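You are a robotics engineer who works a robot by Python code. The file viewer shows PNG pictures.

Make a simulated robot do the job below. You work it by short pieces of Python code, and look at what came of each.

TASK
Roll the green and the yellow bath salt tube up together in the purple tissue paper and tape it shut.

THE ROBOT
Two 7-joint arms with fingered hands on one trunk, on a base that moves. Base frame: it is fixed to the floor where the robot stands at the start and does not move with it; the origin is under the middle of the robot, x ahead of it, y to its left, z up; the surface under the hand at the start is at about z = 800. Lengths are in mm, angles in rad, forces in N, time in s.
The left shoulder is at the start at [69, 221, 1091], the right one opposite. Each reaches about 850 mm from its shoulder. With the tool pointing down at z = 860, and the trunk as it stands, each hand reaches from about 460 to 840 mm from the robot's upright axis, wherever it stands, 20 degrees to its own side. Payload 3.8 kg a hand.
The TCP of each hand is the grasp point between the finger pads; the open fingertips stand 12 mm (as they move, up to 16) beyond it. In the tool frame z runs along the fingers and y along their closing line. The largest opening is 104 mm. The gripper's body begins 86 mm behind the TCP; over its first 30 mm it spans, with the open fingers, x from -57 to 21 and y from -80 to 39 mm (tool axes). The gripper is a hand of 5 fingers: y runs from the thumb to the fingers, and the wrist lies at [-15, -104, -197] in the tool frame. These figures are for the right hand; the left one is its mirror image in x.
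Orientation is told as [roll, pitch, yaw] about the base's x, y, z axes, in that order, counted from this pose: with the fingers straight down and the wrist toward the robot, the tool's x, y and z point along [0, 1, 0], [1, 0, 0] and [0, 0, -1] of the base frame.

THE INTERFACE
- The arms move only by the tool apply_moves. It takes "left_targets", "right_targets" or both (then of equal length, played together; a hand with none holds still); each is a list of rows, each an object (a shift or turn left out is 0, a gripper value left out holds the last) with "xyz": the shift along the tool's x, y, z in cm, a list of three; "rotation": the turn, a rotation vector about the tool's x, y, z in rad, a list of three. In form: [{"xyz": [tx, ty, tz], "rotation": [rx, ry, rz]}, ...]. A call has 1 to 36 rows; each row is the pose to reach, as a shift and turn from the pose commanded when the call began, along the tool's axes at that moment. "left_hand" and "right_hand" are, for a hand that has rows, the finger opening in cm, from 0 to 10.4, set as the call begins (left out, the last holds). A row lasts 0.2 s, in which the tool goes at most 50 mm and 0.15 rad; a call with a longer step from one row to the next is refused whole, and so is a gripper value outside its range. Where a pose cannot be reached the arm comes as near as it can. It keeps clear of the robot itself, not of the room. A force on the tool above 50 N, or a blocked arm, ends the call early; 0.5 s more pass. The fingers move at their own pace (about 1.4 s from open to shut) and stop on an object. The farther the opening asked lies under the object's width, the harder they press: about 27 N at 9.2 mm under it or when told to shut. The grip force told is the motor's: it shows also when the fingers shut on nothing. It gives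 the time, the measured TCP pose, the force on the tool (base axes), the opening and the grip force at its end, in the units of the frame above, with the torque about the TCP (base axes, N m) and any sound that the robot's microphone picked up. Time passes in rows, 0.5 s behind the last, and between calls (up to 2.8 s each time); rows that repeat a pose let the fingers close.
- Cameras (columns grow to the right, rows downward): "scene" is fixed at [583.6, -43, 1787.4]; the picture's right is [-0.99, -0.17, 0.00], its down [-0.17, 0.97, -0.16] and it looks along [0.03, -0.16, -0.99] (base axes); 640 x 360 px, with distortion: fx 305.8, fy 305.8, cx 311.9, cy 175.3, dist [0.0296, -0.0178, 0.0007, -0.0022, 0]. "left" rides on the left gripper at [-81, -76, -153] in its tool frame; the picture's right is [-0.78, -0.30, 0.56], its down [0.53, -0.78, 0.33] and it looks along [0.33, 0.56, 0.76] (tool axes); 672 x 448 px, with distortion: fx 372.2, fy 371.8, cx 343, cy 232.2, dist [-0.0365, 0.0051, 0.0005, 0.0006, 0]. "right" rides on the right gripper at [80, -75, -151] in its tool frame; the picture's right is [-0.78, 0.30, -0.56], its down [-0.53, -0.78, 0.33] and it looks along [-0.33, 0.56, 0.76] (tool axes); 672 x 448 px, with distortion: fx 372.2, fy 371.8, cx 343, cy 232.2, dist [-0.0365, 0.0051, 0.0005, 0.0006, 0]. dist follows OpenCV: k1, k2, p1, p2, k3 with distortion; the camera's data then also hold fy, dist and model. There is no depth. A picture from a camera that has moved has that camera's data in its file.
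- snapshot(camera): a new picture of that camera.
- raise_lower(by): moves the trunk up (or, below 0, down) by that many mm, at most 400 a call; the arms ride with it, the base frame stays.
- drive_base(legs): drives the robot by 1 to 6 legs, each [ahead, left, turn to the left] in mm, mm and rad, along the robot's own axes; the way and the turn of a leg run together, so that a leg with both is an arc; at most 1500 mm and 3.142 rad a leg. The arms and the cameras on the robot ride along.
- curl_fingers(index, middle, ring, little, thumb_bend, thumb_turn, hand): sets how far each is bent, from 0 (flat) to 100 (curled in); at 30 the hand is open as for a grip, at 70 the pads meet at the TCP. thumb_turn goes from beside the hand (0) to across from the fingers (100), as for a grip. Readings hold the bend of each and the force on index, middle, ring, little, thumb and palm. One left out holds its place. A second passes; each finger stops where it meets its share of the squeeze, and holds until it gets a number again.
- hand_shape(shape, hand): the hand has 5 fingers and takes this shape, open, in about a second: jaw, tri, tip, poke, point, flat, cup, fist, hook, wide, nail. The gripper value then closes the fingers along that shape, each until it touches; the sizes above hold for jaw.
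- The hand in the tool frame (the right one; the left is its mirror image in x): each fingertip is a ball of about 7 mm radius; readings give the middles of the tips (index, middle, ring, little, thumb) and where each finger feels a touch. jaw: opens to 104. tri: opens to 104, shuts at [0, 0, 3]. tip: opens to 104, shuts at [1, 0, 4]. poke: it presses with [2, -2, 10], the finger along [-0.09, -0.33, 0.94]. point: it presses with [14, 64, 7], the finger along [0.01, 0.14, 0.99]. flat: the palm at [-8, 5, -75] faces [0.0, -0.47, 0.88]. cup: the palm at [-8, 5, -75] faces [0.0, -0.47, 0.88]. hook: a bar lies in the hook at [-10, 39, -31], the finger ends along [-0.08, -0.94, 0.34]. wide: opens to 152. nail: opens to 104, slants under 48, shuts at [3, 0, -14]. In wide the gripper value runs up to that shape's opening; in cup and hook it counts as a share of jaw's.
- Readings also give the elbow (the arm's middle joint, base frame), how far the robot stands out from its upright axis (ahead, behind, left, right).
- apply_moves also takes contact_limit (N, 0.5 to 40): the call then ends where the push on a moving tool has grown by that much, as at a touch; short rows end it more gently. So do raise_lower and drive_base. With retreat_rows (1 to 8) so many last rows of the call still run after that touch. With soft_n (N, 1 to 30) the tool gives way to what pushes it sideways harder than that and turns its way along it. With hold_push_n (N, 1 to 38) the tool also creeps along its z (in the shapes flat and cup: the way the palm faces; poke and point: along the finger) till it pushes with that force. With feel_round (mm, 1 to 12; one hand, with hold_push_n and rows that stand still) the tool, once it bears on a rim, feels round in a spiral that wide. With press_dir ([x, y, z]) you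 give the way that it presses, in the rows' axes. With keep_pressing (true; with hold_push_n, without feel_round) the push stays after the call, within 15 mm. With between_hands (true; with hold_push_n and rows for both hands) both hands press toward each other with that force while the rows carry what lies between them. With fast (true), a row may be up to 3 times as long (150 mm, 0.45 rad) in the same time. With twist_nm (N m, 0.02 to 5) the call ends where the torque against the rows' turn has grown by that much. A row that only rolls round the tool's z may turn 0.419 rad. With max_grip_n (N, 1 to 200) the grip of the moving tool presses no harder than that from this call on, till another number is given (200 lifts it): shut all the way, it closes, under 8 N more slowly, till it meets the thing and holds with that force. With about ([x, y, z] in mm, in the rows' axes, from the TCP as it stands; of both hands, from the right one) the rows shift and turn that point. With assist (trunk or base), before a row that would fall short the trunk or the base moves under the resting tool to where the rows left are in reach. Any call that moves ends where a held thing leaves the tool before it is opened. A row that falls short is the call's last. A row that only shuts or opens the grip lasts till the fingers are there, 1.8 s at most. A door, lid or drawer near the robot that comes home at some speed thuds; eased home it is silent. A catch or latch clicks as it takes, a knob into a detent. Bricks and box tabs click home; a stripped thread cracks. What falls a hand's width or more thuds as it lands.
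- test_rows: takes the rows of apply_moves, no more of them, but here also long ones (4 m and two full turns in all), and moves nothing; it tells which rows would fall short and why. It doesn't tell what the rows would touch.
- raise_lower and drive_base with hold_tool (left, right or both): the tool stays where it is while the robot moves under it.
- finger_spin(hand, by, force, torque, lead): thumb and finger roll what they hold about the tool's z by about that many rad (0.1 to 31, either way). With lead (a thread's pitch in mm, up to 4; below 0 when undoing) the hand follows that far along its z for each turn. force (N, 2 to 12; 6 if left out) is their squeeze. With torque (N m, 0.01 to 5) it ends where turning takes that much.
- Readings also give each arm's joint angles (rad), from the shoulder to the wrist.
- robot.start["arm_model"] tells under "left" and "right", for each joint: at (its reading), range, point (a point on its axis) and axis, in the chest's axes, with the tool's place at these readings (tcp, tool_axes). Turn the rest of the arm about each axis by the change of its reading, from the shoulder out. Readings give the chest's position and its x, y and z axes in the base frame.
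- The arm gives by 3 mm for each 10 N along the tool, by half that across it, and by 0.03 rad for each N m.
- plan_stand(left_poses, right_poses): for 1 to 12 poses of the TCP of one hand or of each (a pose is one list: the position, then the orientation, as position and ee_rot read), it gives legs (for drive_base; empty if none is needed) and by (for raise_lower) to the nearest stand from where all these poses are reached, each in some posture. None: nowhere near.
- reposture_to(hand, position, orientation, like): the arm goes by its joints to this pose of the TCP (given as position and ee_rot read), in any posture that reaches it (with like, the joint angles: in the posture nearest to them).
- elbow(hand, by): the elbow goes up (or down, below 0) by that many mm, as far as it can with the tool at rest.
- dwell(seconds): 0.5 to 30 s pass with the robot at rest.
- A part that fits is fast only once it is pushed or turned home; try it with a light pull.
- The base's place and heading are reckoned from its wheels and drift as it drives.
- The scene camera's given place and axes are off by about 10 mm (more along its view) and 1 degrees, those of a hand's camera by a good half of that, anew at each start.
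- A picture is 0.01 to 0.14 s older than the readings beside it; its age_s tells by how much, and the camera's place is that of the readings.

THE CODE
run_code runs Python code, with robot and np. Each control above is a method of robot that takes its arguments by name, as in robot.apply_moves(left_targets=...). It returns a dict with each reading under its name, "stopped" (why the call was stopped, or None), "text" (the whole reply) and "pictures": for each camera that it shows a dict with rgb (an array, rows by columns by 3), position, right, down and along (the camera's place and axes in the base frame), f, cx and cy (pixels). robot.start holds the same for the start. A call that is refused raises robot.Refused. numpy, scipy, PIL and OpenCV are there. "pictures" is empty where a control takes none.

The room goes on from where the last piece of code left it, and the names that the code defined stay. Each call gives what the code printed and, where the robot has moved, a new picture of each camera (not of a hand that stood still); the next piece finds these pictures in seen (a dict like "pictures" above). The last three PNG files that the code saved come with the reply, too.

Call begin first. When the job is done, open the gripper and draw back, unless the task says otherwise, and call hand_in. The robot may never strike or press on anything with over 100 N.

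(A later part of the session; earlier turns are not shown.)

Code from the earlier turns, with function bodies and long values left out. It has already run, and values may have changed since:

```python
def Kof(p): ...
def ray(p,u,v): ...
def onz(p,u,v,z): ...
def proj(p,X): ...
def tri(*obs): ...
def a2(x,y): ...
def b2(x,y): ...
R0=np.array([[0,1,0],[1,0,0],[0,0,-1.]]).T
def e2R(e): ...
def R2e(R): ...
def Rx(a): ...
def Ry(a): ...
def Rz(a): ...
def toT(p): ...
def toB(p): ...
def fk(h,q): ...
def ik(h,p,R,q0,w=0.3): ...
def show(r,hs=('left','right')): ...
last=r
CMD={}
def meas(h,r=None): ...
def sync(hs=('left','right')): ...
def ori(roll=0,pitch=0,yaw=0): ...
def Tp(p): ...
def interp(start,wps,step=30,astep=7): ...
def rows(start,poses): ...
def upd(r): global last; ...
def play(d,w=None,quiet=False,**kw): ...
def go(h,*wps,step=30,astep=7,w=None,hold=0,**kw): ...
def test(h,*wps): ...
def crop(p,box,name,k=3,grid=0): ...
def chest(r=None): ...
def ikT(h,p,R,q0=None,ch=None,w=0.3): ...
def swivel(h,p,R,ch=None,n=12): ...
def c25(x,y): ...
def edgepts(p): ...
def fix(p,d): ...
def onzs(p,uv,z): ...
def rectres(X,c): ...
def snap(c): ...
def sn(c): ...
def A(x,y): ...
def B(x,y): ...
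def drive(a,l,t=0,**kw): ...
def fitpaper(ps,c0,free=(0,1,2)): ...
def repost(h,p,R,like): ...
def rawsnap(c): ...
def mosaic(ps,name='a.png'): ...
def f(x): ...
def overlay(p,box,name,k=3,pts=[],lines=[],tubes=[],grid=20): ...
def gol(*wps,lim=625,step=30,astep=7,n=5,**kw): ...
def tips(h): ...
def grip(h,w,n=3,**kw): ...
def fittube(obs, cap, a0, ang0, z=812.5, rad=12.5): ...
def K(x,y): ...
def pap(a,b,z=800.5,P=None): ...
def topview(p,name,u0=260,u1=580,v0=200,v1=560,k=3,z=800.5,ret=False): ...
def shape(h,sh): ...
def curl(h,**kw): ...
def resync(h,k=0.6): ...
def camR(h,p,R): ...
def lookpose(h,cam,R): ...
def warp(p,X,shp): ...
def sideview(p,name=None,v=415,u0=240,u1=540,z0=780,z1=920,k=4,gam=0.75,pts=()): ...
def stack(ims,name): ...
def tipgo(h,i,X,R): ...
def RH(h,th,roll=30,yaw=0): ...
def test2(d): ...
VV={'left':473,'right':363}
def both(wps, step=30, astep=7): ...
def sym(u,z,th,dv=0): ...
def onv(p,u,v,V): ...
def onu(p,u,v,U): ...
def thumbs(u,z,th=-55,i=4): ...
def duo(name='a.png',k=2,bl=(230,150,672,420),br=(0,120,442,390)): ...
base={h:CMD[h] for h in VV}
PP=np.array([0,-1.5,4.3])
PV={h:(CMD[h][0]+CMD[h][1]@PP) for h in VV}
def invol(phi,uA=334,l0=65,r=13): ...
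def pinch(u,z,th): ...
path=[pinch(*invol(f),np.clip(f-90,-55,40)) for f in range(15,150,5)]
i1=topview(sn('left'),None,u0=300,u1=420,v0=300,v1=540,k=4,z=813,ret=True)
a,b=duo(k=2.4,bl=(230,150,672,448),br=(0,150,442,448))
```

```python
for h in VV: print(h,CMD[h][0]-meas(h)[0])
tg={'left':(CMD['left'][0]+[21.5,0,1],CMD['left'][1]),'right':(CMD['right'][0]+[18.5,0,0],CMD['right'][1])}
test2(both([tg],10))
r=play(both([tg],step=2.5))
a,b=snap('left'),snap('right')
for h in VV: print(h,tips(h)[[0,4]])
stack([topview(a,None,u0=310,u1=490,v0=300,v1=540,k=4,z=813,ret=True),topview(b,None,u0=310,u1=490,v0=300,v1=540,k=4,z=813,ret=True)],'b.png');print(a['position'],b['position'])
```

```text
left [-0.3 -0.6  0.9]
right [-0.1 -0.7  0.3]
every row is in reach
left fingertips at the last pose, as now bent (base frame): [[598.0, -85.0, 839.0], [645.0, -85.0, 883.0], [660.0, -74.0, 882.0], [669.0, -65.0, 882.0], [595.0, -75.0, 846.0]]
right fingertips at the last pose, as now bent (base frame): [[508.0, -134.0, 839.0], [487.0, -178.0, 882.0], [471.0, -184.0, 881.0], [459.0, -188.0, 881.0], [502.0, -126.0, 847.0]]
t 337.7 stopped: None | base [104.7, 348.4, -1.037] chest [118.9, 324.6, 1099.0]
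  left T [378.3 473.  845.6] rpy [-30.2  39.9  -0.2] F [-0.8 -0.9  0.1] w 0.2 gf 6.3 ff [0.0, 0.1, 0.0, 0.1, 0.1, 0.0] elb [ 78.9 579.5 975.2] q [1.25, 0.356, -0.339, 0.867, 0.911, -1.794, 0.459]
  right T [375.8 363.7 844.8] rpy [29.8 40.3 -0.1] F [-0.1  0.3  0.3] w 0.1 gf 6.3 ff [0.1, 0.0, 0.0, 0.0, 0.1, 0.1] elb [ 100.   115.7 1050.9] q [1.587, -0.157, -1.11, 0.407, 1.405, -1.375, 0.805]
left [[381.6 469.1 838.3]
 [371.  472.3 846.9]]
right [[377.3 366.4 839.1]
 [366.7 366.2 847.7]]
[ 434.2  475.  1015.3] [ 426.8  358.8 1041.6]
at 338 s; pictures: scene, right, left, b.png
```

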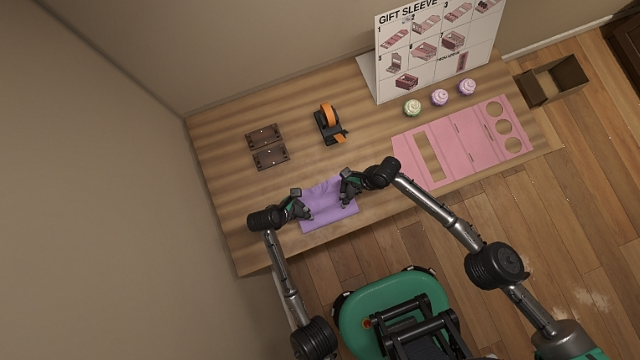

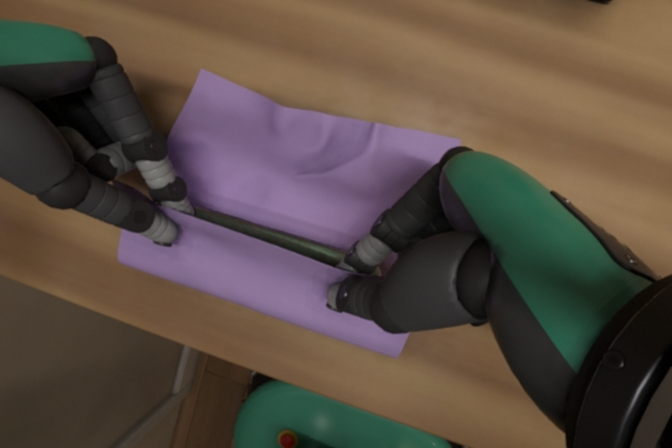

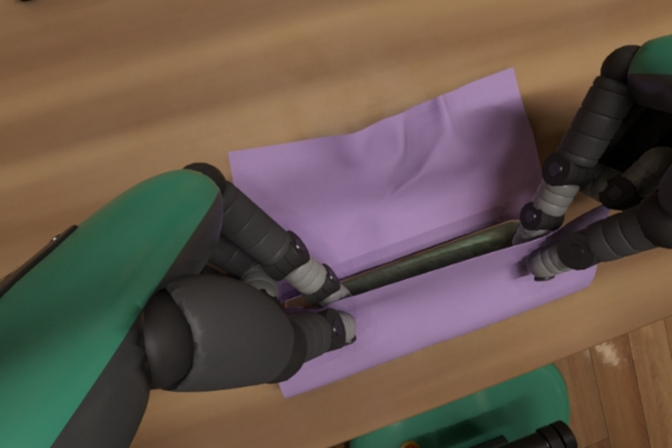

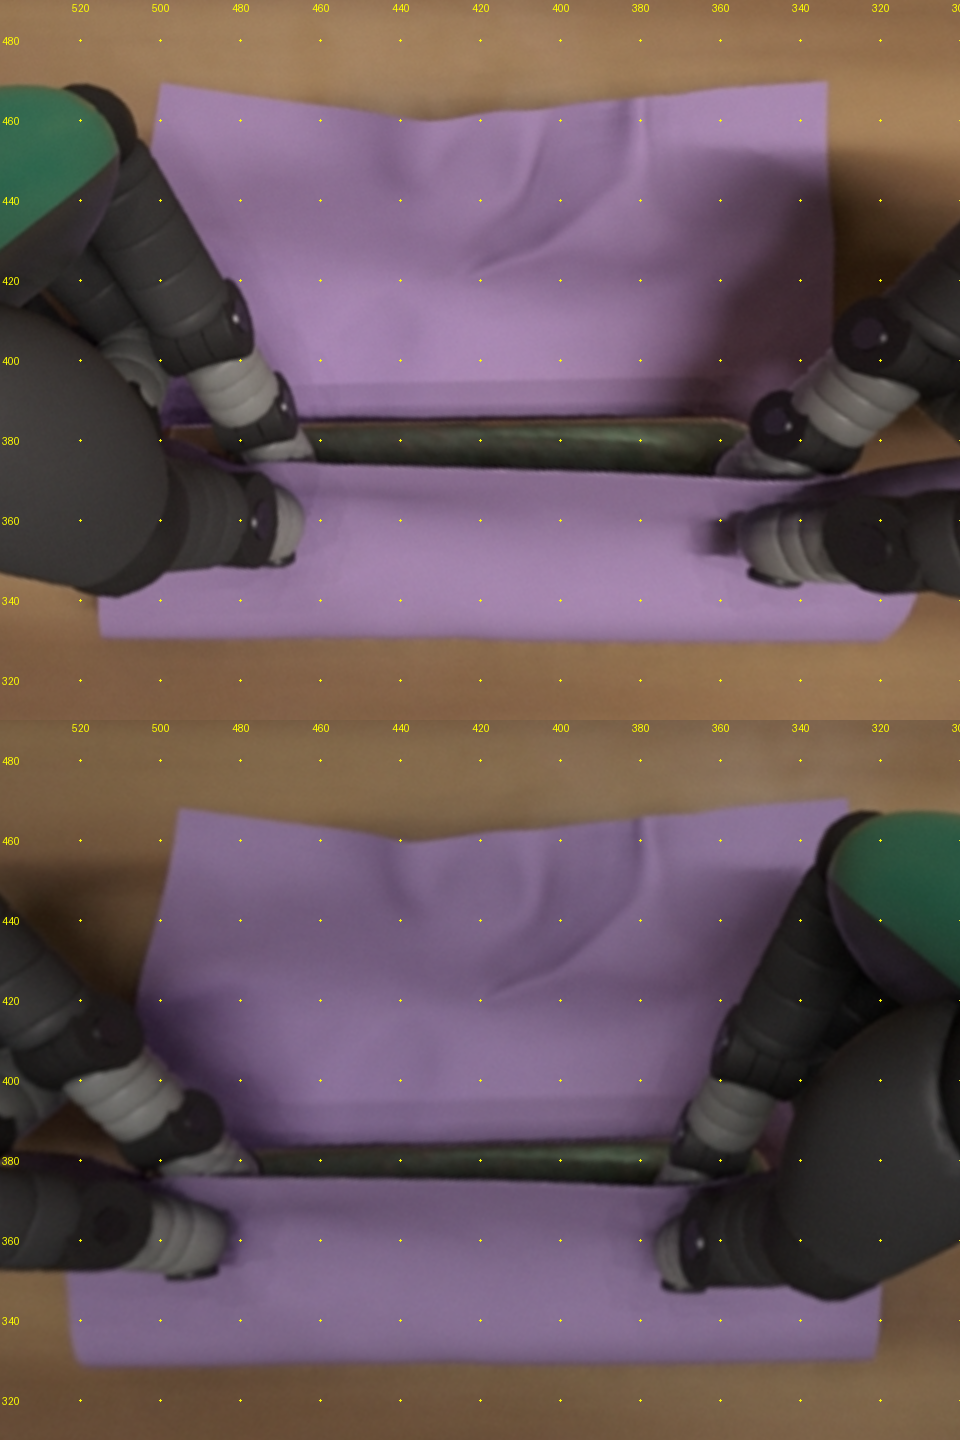

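```python
base={h:CMD[h] for h in VV}
r=play({h:[(base[h][0]-base[h][1][:,1]*3,base[h][1]),(base[h][0]-base[h][1][:,1]*7,base[h][1]),(base[h][0]-base[h][1][:,1]*8,base[h][1])] for h in VV},{h:20 for h in VV})
for h in VV: print(h,tips(h)[[0,4]])
a=snap('left')
tg={h:tipgo(h,0,[414,VV[h]+(6 if h=='left' else -6),843],RH(h,20)) for h in VV}
test2(both([tg],10))
r=play(both([tg],step=4,astep=2.5))
for h in VV: print(h,tips(h)[[0,4]])
b=snap('left');mosaic([a,b],'b.png')
```

```text
t 342.0 stopped: None | base [104.7, 348.4, -1.037] chest [120.1, 325.1, 1099.2]
  left T [372.  472.7 850.7] rpy [-30.1  39.9   0. ] F [-1.   0.1  0. ] w 22.2 gf 0.0 ff [0.0, 0.1, 0.1, 0.0, 0.0, 0.1] elb [ 75.9 584.4 970.1] q [1.223, 0.368, -0.328, 0.927, 0.92, -1.815, 0.485]
  right T [370.  365.  849.9] rpy [29.7 40.4 -0.2] F [ 0.1 -0.1  0.7] w 20.2 gf 0.1 ff [0.1, 0.0, 0.0, 0.0, 0.0, 0.1] elb [ 104.7   98.9 1050. ] q [1.609, -0.08, -1.285, 0.541, 1.567, -1.346, 0.878]
left [[383.1 471.1 836.5]
 [356.6 470.6 860.2]]
right [[381.  366.5 837.1]
 [354.1 366.7 859.7]]
every row is in reach
left fingertips at the last pose, as now bent (base frame): [[623.0, -108.0, 844.0], [649.0, -85.0, 888.0], [663.0, -74.0, 888.0], [674.0, -66.0, 888.0], [607.0, -80.0, 856.0]]
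right fingertips at the last pose, as now bent (base frame): [[519.0, -171.0, 842.0], [488.0, -183.0, 887.0], [471.0, -190.0, 887.0], [459.0, -196.0, 888.0], [502.0, -144.0, 855.0]]
t 344.2 stopped: None | base [104.8, 348.4, -1.037] chest [120.0, 325.2, 1099.1]
  left T [398.6 481.4 854.5] rpy [-29.8  19.9   0.2] F [0.  0.  0.2] w 22.2 gf 0.1 ff [0.1, 0.0, 0.0, 0.0, 0.0, 0.1] elb [ 44.3 602.2 933.6] q [1.052, 0.436, -0.255, 1.216, 0.902, -1.583, 0.422]
  right T [398.4 355.6 851. ] rpy [30.1 20.1  0.3] F [-0.6  0.4  0.6] w 20.2 gf 0.1 ff [0.1, 0.0, 0.0, 0.0, 0.0, 0.0] elb [ 109.8   31.7 1041.5] q [1.588, 0.152, -1.389, 0.981, 1.384, -1.051, 1.038]
left [[413.8 479.8 844.9]
 [380.8 479.3 858.1]]
right [[413.1 357.3 842.8]
 [380.1 357.2 854.7]]
at 344 s; pictures: scene, right, left, b.png
```

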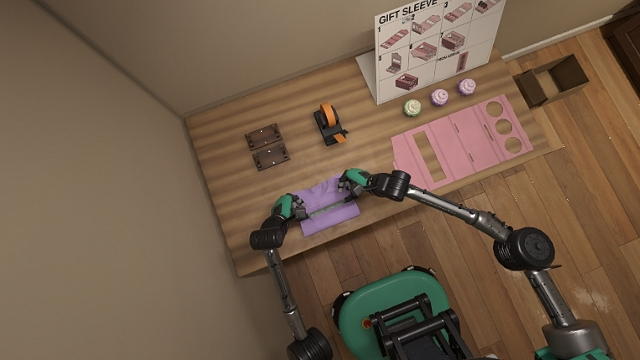

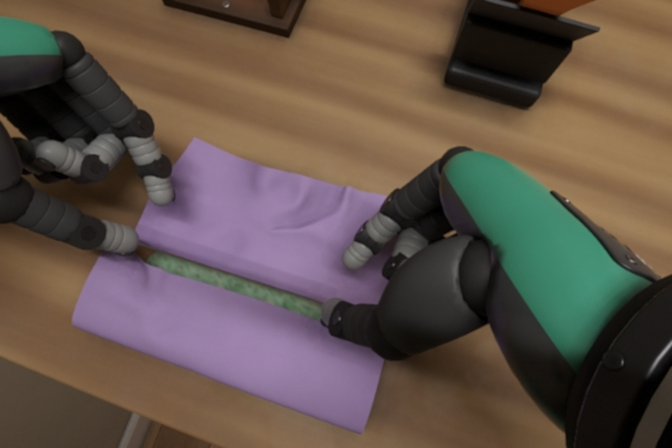

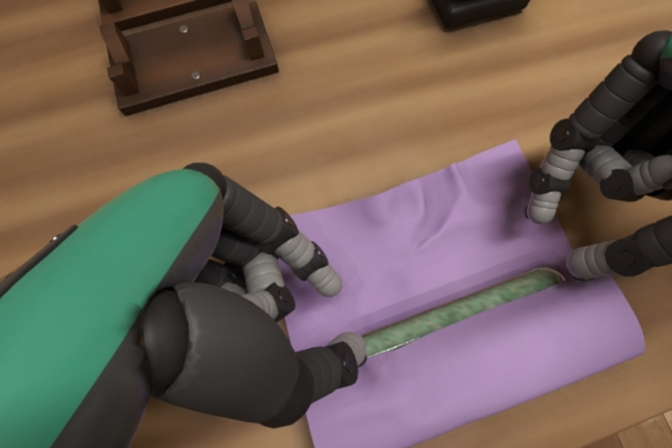

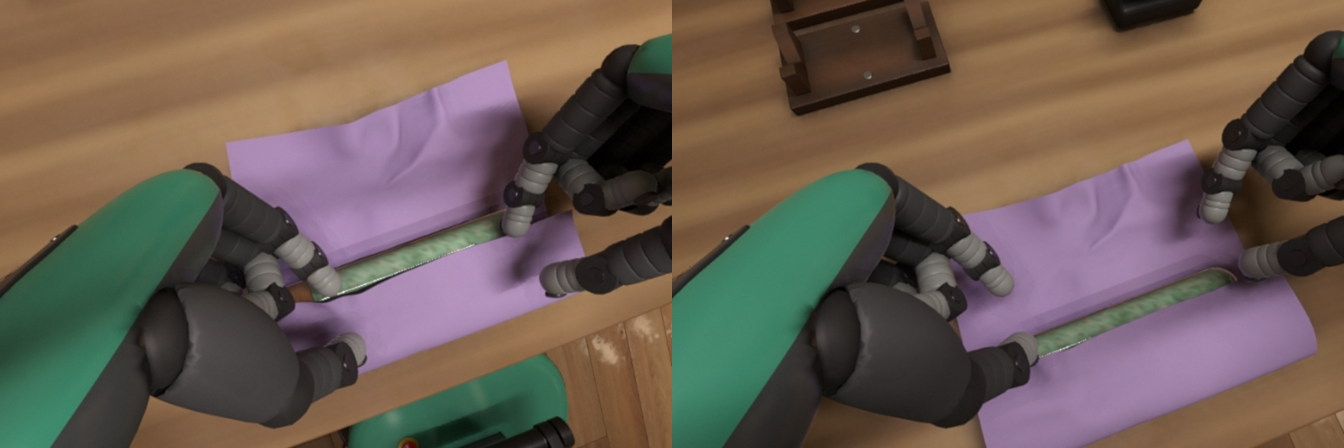

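```python
r=play(both([{h:(CMD[h][0]+[0,0,40],CMD[h][1]) for h in VV}],step=12))
r=play(both([{'left':([300,470,920],ori(0,0,0)),'right':([330,230,930],ori(0,-25,50))}]))
if toT(last['left_elbow'])[1]>620: show(upd(robot.elbow(hand='left',by=-40)),['left'])
drive(90,0)
shape('right','fist')
def rside(u,v=120,z=870,pitch=-50,yaw=80):
    Rr=ori(0,pitch,yaw);p=lookpose('right',[u,v,z],Rr);resync('right')
    return p,Rr
p,Rr=rside(345,130,880);print(p)
go('right',(p+[0,0,40],Rr));resync('right');go('right',(p,Rr),step=8,contact_limit=3)
pr=snap('right');pl=snap('left')
stack([sideview(pr,v=324,u0=280,u1=480,z0=790,z1=860,k=6),topview(pl,None,u0=290,u1=490,v0=320,v1=520,k=6,z=813,ret=True).crop((0,300,1200,1200))],'a.png')
```

```text
t 345.4 stopped: None | base [104.7, 348.4, -1.037] chest [120.0, 325.2, 1099.2]
  left T [398.4 482.1 892.4] rpy [-29.8  19.9   0.2] F [-0.4 -0.2  0.5] w 22.2 gf 0.1 ff [0.0, 0.0, 0.1, 0.1, 0.0, 0.0] elb [ 54.2 605.9 947.1] q [1.119, 0.44, -0.251, 1.227, 0.909, -1.656, 0.456]
  right T [400.2 354.5 890.7] rpy [30.1 20.1  0.3] F [-0.1 -0.5 -1.5] w 20.2 gf 0.0 ff [0.0, 0.0, 0.1, 0.1, 0.1, 0.1] elb [ 112.8   27.4 1061.2] q [1.642, 0.152, -1.351, 0.991, 1.398, -1.119, 1.047]
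t 348.1 stopped: None | base [104.7, 348.4, -1.037] chest [117.3, 324.9, 1099.0]
  left T [299.8 469.4 920.1] rpy [-0.1  0.2 -0.1] F [0.  0.6 0. ] w 22.2 gf 0.0 ff [0.0, 0.0, 0.0, 0.0, 0.0, 0.0] elb [ -8.4 660.1 920. ] q [0.871, 0.656, -0.389, 2.056, 0.618, -1.758, 0.604]
  right T [331.6 229.2 930.9] rpy [ -0.  -25.1  49.8] F [-0.3 -1.   0.7] w 20.2 gf 0.1 ff [0.0, 0.0, 0.0, 0.0, 0.1, 0.1] elb [  12.5 -167.7 1053.4] q [1.557, 0.909, -1.386, 1.895, 1.297, -0.545, 0.168]
t 349.0 stopped: None | base [104.7, 348.4, -1.037] chest [117.2, 324.9, 1099.1]
  left T [299.6 468.4 920.8] rpy [-0.2  0.2 -0.1] F [-0.9  0.3  0.3] w 22.2 gf 0.0 ff [0.0, 0.0, 0.0, 0.0, 0.0, 0.0] elb [ -4.  602.  880.8] q [0.787, 0.424, -0.223, 2.054, 0.412, -1.864, 0.408]
t 350.8 stopped: None | base [148.6, 270.2, -1.043] chest [162.4, 246.9, 1100.6]
  left T [390.3 469.1 918.3] rpy [-0.1  0.2 -0. ] F [ 0.4 -0.5 -1. ] w 22.2 gf 0.1 ff [0.1, 0.0, 0.0, 0.0, 0.0, 0.0] elb [ 87.2 602.4 884.3] q [0.787, 0.428, -0.227, 2.053, 0.412, -1.862, 0.41]
  right T [420.5 229.  930.8] rpy [  0.2 -25.   49.8] F [0.5 0.4 0.8] w 20.2 gf 0.0 ff [0.0, 0.1, 0.1, 0.0, 0.0, 0.1] elb [ 101.3 -165.  1050.6] q [1.557, 0.908, -1.386, 1.892, 1.3, -0.546, 0.168]
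[624.0, 360.0, 406.0, 504.0] [-155.1  266.5    0. ] -0.7594980321448617
right fist [97.0, 97.0, 98.0, 97.0, 86.0, 65.0] [[5.7, -5.5, -53.9], [-9.0, -8.2, -52.3], [-25.0, -10.0, -60.5], [-36.9, -9.9, -62.3], [20.8, 20.5, -18.8]]
[452.2 277.5 840.4]
t 354.1 stopped: None | base [148.4, 270.4, -1.043] chest [163.8, 249.0, 1099.6]
  right T [452.  278.  879.9] rpy [ -0.2 -50.   80.1] F [-0.3  0.5 -0.2] w 95.9 gf 0.1 ff [0.0, 0.0, 0.0, 0.1, 0.0, 0.0] elb [128.6 -66.7 932. ] q [1.077, 0.468, -0.862, 1.19, 2.353, -0.93, -1.482]
t 356.2 stopped: None | base [148.4, 270.4, -1.043] chest [163.6, 249.2, 1099.8]
  right T [450.1 276.5 839.4] rpy [ -0.2 -50.   80. ] F [0.1 0.  0. ] w 95.9 gf 0.0 ff [0.0, 0.0, 0.0, 0.0, 0.0, 0.0] elb [119.9 -59.  918.7] q [1.035, 0.433, -0.867, 1.107, 2.375, -0.956, -1.585]
at 356 s; pictures: scene, right, left, a.png
```

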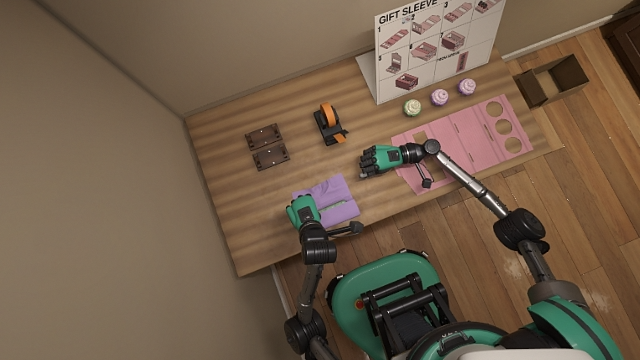

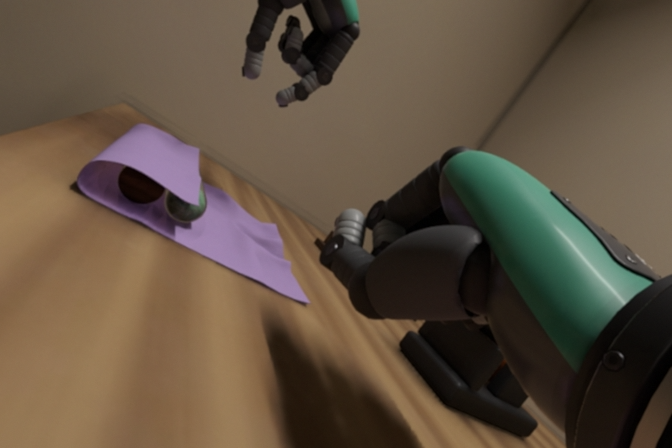

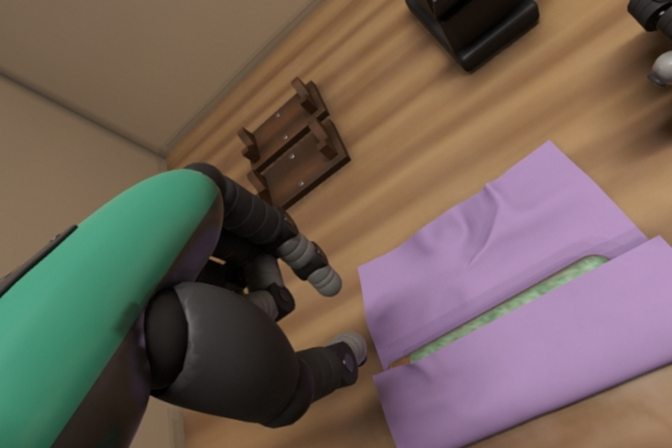

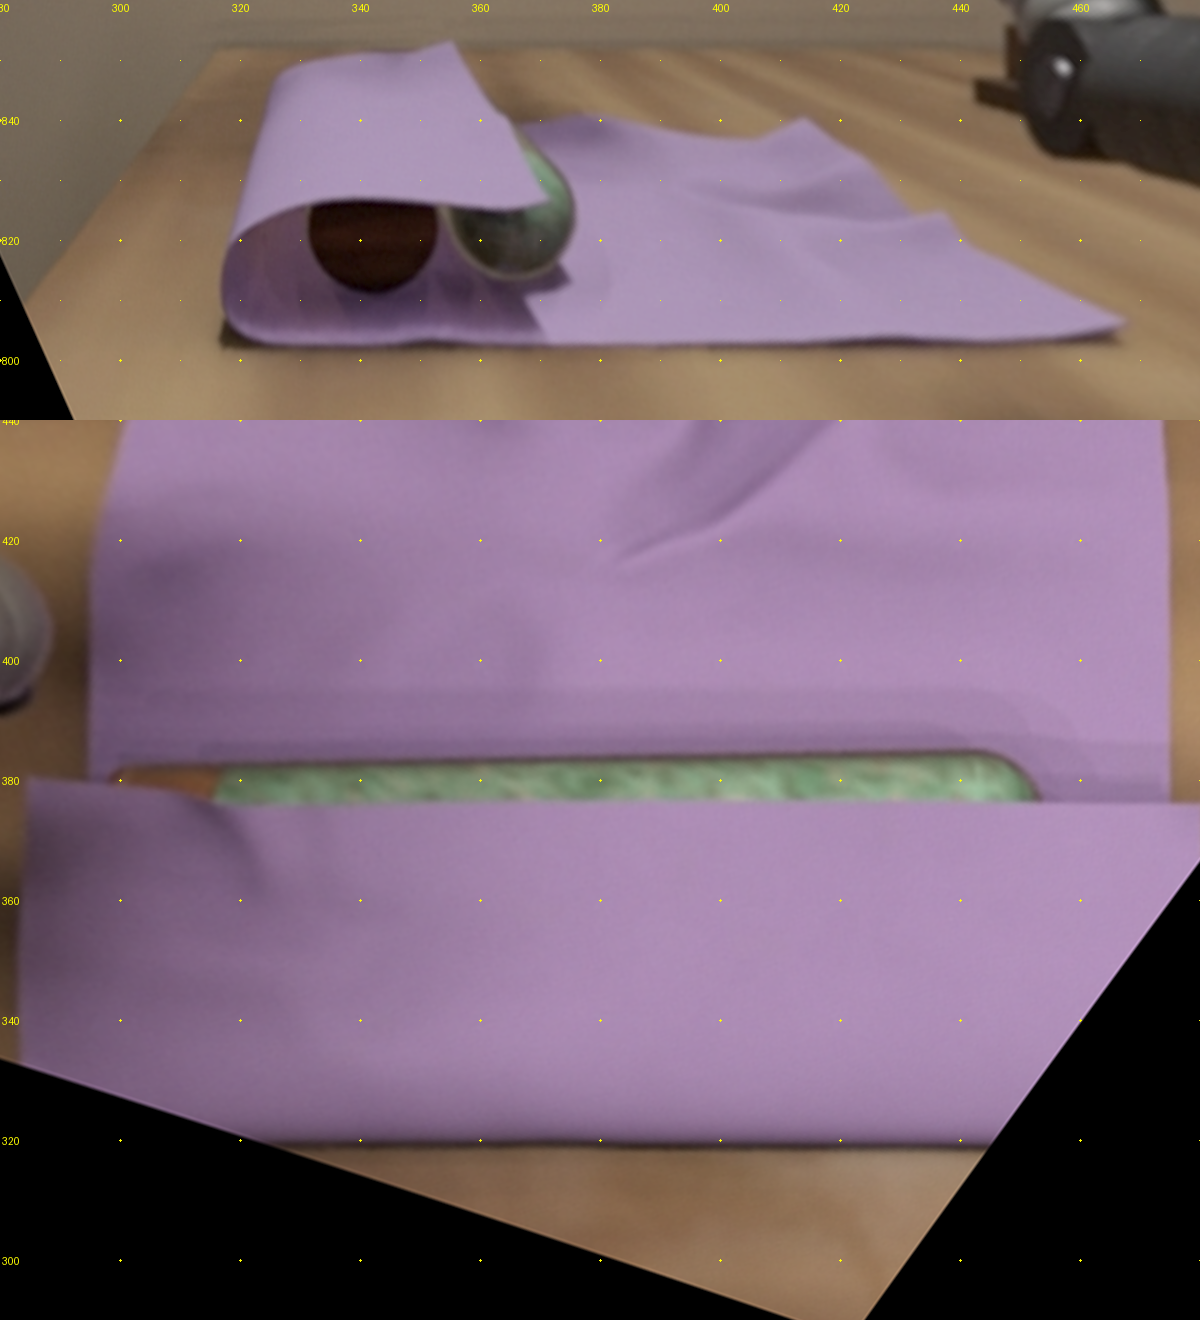

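```python
shape('left','jaw');grip('left',50,n=4,quiet=True);print(last['left_fingertips'])
VT=413;ZC=813.6
def RL(th,roll=8): return Ry(th)@Rx(-roll)@R0
def thumb(uc,beta,th,R=21,h='left',v=None):
    b=np.radians(beta);return tipgo(h,4,[uc+R*np.sin(b),VT if v is None else v,ZC+R*np.cos(b)],RL(th))
resync('left')
p,R=thumb(331.5,-95,-35,R=27)
gol((p+[-5,0,60],R));resync('left')
go('left',(p,R),step=6,contact_limit=2);resync('left');print(tips('left'))
SV=dict(v=324,u0=280,u1=480,z0=790,z1=860,k=6)
ims=[sideview(snap('right'),**SV)]
go('left',thumb(331.5,-95,-35),*[thumb(331.5+12*t,-95+35*t,-35) for t in (.25,.5)],step=1.5,quiet=True);ims.append(sideview(snap('right'),**SV))
go('left',*[thumb(331.5+12*t,-95+35*t,-35) for t in (.75,1)],step=1.5);ims.append(sideview(snap('right'),**SV))
print(tips('left'));stack(ims,'a.png')
```

```text
left jaw [32.0, 32.0, 34.0, 40.0, 33.0, 97.0] [[-4.1, 56.6, 4.8], [10.6, 57.4, 4.1], [27.4, 52.8, 2.2], [43.2, 49.2, -15.1], [-0.3, -59.8, 2.0]]
[[-6.9, 32.0, 4.1], [11.0, 33.7, 4.2], [27.0, 32.7, 1.2], [43.4, 34.7, -11.7], [-0.8, -33.4, 3.2]]
elbow tucked [ 84.3 521.9 859.1]
!! off by 15.048941444854389 6.082623303187847
TXT ['left hand out of reach, approached as far as the arm can: row 1 (row 1: joint 4 at its end (1 is at the shoulder); short by 15.0 mm and 0.105 rad)']
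t 361.9 stopped: None | base [148.4, 270.4, -1.043] chest [163.5, 249.3, 1099.9]
  left T [336.6 422.7 897.9] rpy [ -6.5 -29.   -0.6] F [0.  0.  0.8] w 50.3 gf 0.1 ff [0.0, 0.0, 0.0, 0.0, 0.1, 0.0] elb [-83.8 551.2 804.3] q [0.113, 0.23, -0.145, 2.508, 0.023, -1.227, 0.325]
t 364.9 stopped: None | base [148.4, 270.4, -1.043] chest [163.5, 249.2, 1099.9]
  left T [330.2 414.3 833.3] rpy [ -7.9 -34.9   0.3] F [-0.6 -0.1  0.3] w 50.3 gf 0.0 ff [0.0, 0.0, 0.0, 0.0, 0.1, 0.0] elb [-159.6  545.   811.3] q [-0.154, 0.209, -0.169, 2.424, -0.12, -0.789, 0.372]
[[358.3 407.  849.1]
 [361.1 424.8 847.9]
 [359.7 441.  848. ]
 [355.3 459.  857.8]
 [304.6 412.9 811.7]]
t 369.5 stopped: None | base [148.4, 270.4, -1.043] chest [163.6, 249.3, 1099.9]
  left T [351.3 413.6 844.7] rpy [ -8.1 -34.9   0.2] F [-0.1 -0.5  0.1] w 50.3 gf 0.0 ff [0.0, 0.0, 0.0, 0.1, 0.0, 0.0] elb [-131.1  543.   806.3] q [-0.052, 0.209, -0.171, 2.388, -0.087, -0.85, 0.361]
[[379.4 406.3 860.5]
 [382.2 424.1 859.3]
 [380.9 440.3 859.3]
 [376.5 458.3 869. ]
 [325.7 412.3 823.1]]
at 370 s; pictures: scene, left, a.png
```

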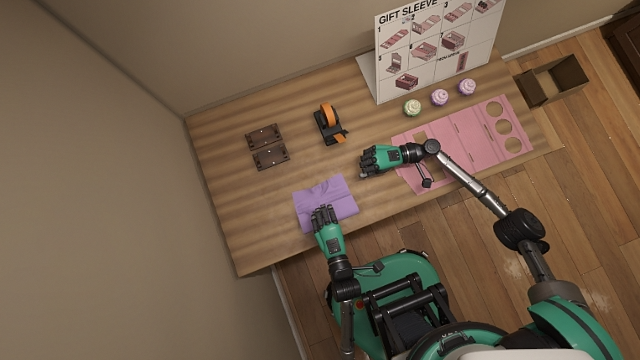

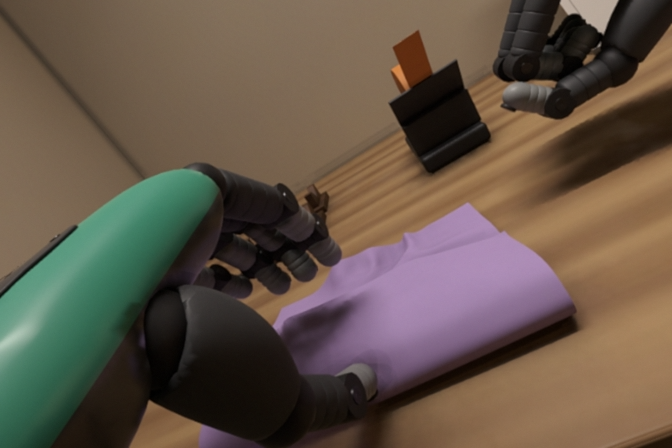

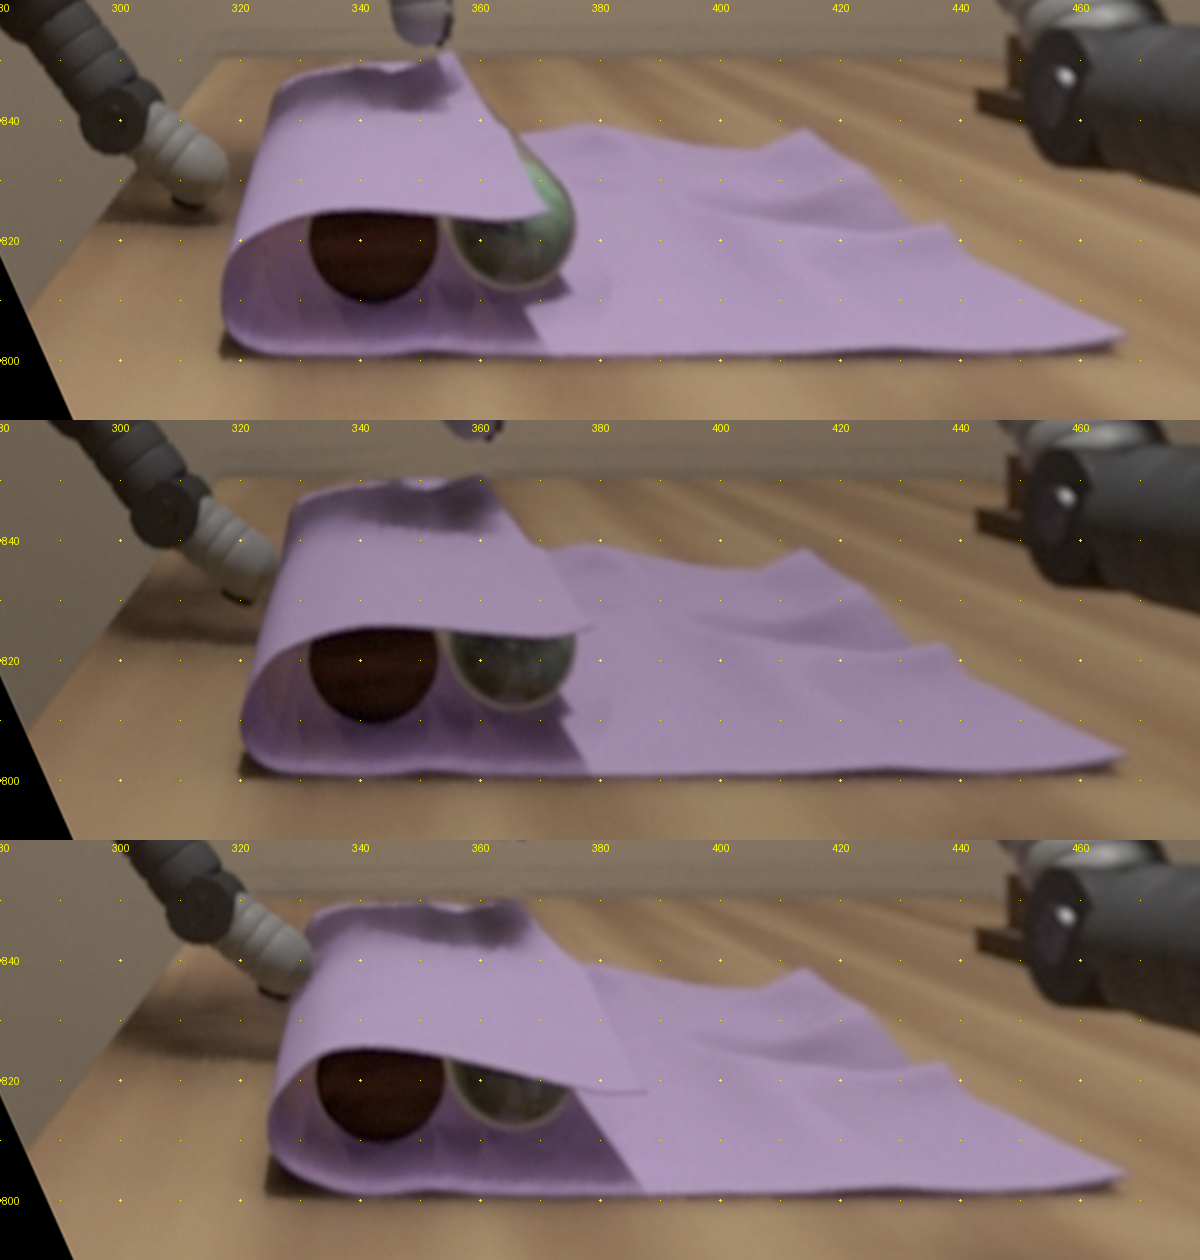

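```python
p,R=CMD['left']
play({'left':[(p-R[:,1]*4,R)]*2},{'left':42},quiet=True,max_grip_n=3);print(last['left_fingertips'],last['left_gripper_width'])
uA=344.5
ims=[]
go('left',*[thumb(uA,-60+(th+35)*8/21,th) for th in range(-30,-9,5)],step=3,astep=3,quiet=True);ims.append(sideview(snap('right'),**SV))
go('left',*[thumb(uA,-60+(th+35)*8/21,th) for th in (-7,-4,-1,2,5)],step=3,astep=3);pr=snap('right');ims.append(sideview(pr,**SV))
ims.append(sideview(pr,**{**SV,'v':415},pts=tips('left')))
print(tips('left'));stack(ims,'a.png')
```

```text
[[-6.2, 28.9, 4.1], [11.0, 30.6, 3.5], [27.5, 26.2, 1.1], [42.9, 29.2, -12.3], [0.2, -28.1, 3.4]] 43.4
t 374.9 stopped: None | base [148.4, 270.4, -1.043] chest [163.6, 249.1, 1099.3]
  left T [359.7 412.1 828.2] rpy [-8.2  4.9 -0. ] F [0.5 0.7 0.7] w 42.8 gf 0.0 ff [0.0, 0.1, 0.0, 0.0, 0.0, 0.1] elb [ 31.4 552.9 828.2] q [0.524, 0.246, -0.211, 2.082, 0.29, -1.744, 0.424]
[[387.1 406.3 822.7]
 [387.4 422.1 820.6]
 [387.4 439.1 820.2]
 [390.2 456.2 831.4]
 [330.3 412.4 828.3]]
at 375 s; pictures: scene, left, a.png
```

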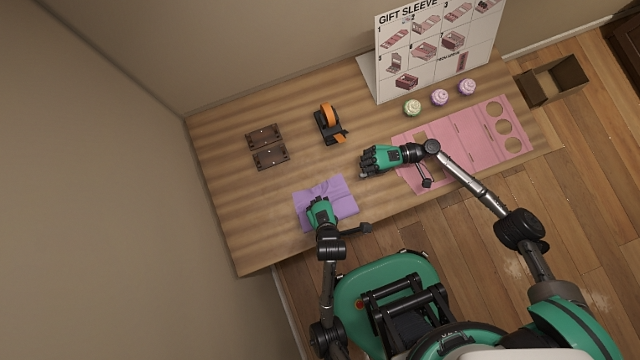

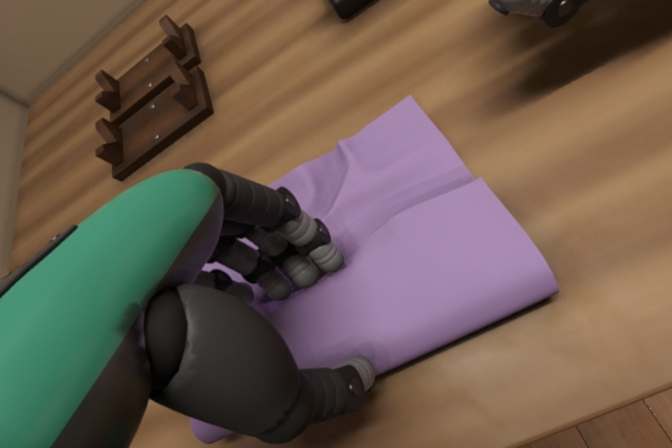

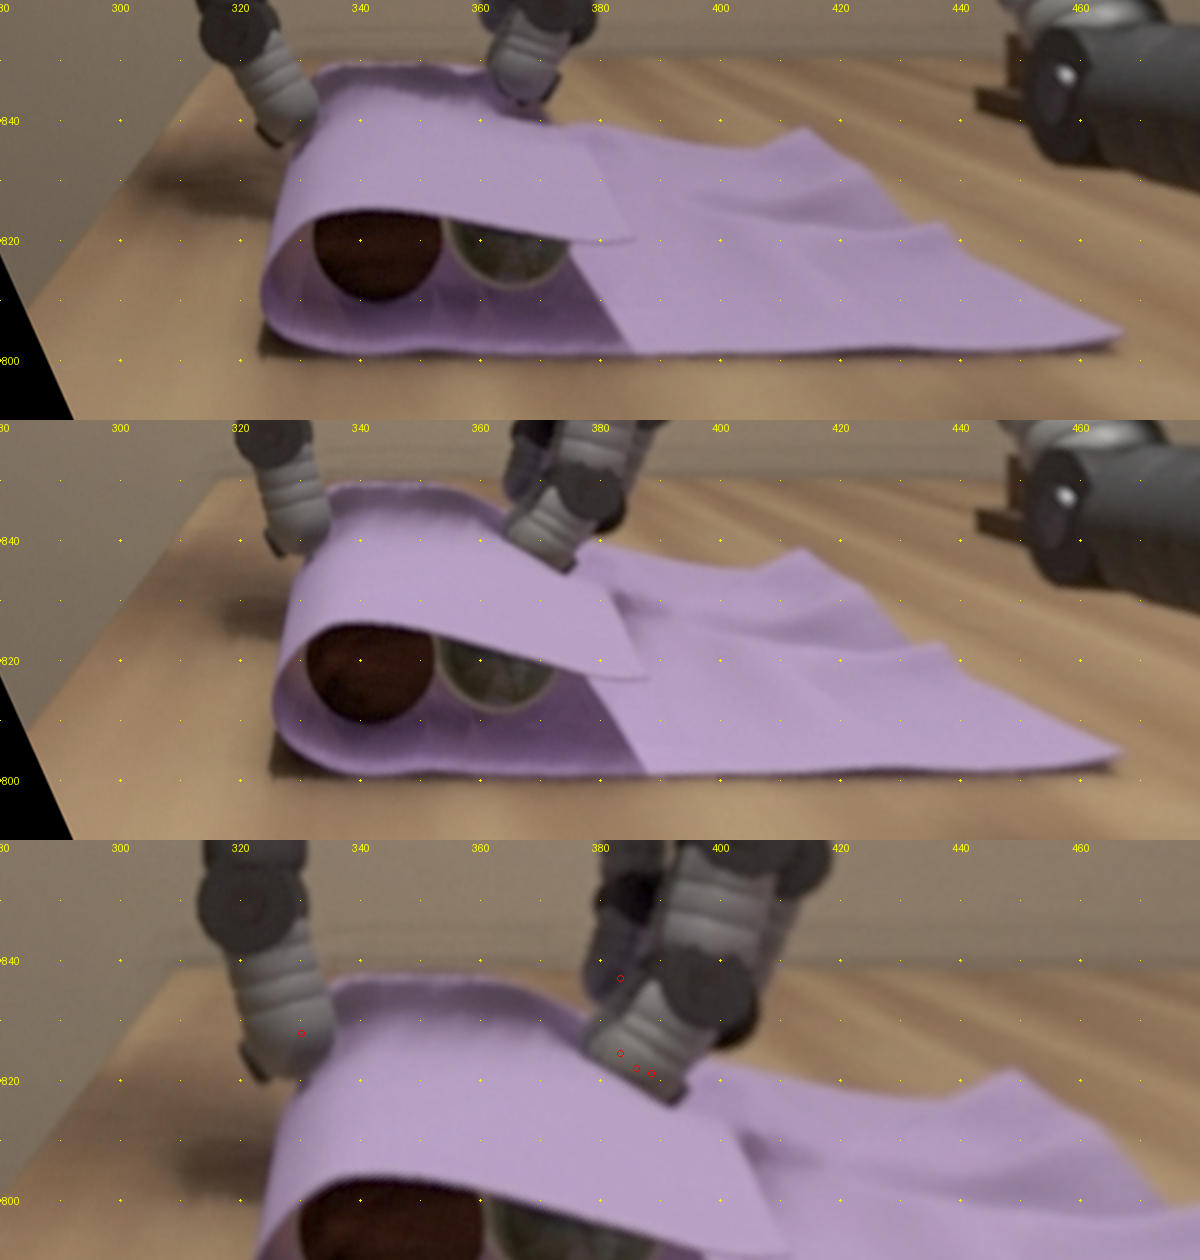

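```python
r=grip('left',37,n=4,max_grip_n=2);print(tips('left'),last['left_fingertips'])
pr=snap('right');ims=[sideview(pr,**SV)];stack(ims,'a.png')
Rr=ori(0,-35,100);p=lookpose('right',[425,190,920],Rr);print(p,ikT('right',p,Rr)[1:],np.array(last['right_fingertips'])@Rr.T+p)
```

```text
t 376.0 stopped: None | base [148.4, 270.4, -1.043] chest [163.6, 249.2, 1099.3]
  left T [359.5 412.3 828.7] rpy [-8.2  4.9 -0. ] F [-0.   0.1  2.2] w 41.2 gf 2.2 ff [0.0, 0.1, 0.0, 0.1, 0.2, 0.0] elb [ 31.4 552.9 828.2] q [0.524, 0.248, -0.209, 2.084, 0.29, -1.745, 0.422]
[[386.2 405.4 824. ]
 [387.2 422.4 821.1]
 [385.4 439.3 820.9]
 [384.6 455.6 832.3]
 [330.1 412.7 828.8]] [[-6.5, 27.0, 3.3], [10.7, 28.2, 3.7], [27.5, 26.4, 1.6], [42.0, 24.7, -11.9], [0.7, -29.3, 2.4]]
[478.1 349.7 839.3] (np.float64(16.71511778609856), array([[ -92.3,  116.1, 1091.3],
       [ -93.1,   47.1, 1091.3],
       [  -9.1,   53.9, 1067.4],
       [ 187.9,   97.1, 1023. ],
       [ 291.7,   97.2,  989.8],
       [ 503.2,  153.2,  946.3],
       [ 497.4,  205.1,  928.7]])) [[478.8 311.5 883.8]
 [495.1 314.  882.8]
 [510.4 310.7 885.9]
 [522.1 310.3 888.9]
 [458.  349.8 864.9]]
at 376 s; pictures: scene, a.png
```

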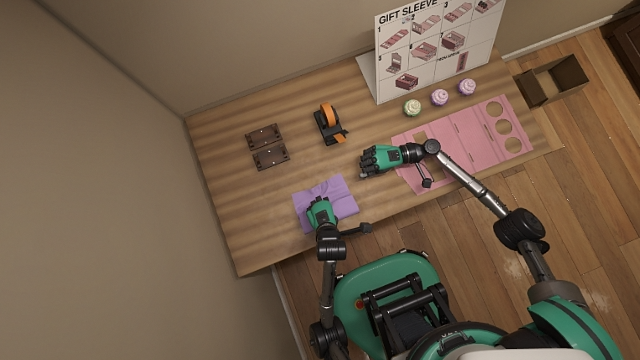

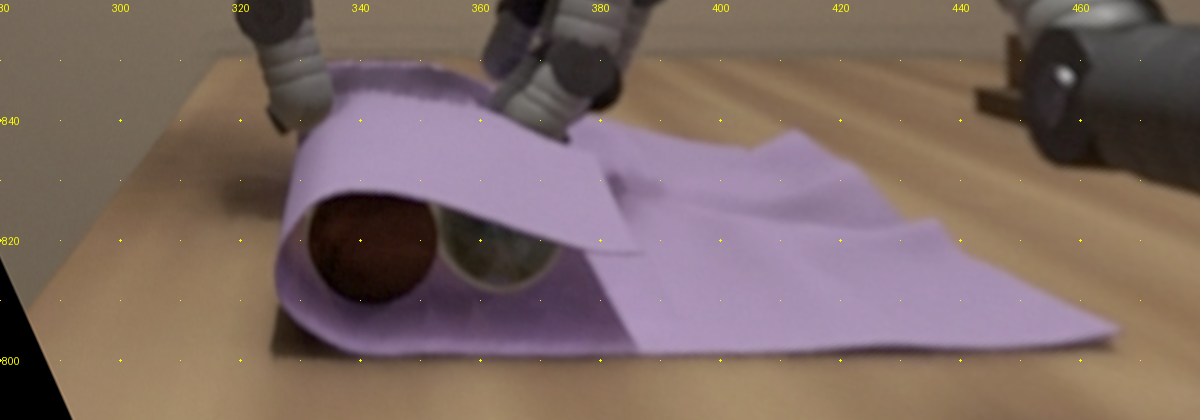

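```python
def coroll(t,uA0=343,bt0=-40,bi0=65,d=10.9,dbt=40,dbi=40,R=19.7,gap=25.5):
    uA=uA0+d*t;bt=np.radians(bt0+dbt*t);bi=np.radians(bi0+dbi*t)
    T=np.array([uA+R*np.sin(bt),ZC+R*np.cos(bt)]);F=np.array([uA+gap+R*np.sin(bi),ZC+R*np.cos(bi)])
    th=np.degrees(np.arctan2(T[1]-F[1],F[0]-T[0]))-2
    m=(T+F)/2;Rr=RL(th)
    p=np.array([m[0],0,m[1]])-Rr@np.array([0,-1,3.5]);p[1]=412.5
    return p,Rr
print(coroll(0)[0],CMD['left'][0],meas('left')[0])
ims=[]
go('left',*[coroll(t) for t in np.linspace(.08,.55,7)],step=3,astep=3);print(tips('left'));ims.append(sideview(snap('right'),**SV));a=snap('left')
go('left',*[coroll(t) for t in np.linspace(.62,.95,6)],step=3,astep=3);print(tips('left'));ims.append(sideview(snap('right'),**SV))
stack(ims,'a.png');b=snap('left');crop(b,(200,130,600,448),'b.png',3)
```

```text
[359.6 412.5 828.7] [359.1 412.6 828.4] [359.5 412.3 828.7]
t 378.0 stopped: None | base [148.4, 270.4, -1.043] chest [163.6, 249.0, 1099.1]
  left T [370.3 412.5 826.2] rpy [-7.8 17.1 -0.1] F [0.3 0.1 2.7] w 41.1 gf 1.8 ff [0.1, 0.0, 0.0, 0.1, 0.0, 0.0] elb [ 74.1 555.8 853.5] q [0.707, 0.253, -0.251, 1.862, 0.407, -1.894, 0.461]
[[395.4 405.6 816. ]
 [394.7 422.1 813. ]
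 [392.3 439.7 814.1]
 [395.8 455.7 824.7]
 [342.4 411.7 831.3]]
t 380.1 stopped: None | base [148.4, 270.4, -1.043] chest [163.6, 249.1, 1099.1]
  left T [377.1 411.1 825. ] rpy [-8.  25.9 -0. ] F [0.9 0.3 2. ] w 39.0 gf 2.2 ff [0.1, 0.1, 0.0, 0.0, 0.0, 0.1] elb [102.5 540.2 871. ] q [0.817, 0.216, -0.258, 1.681, 0.443, -1.981, 0.447]
[[399.1 404.8 811.1]
 [399.2 420.7 808.2]
 [394.8 437.7 810.9]
 [400.6 453.8 819.7]
 [351.3 410.7 834.2]]
at 381 s; pictures: scene, left, a.png, b.png
```

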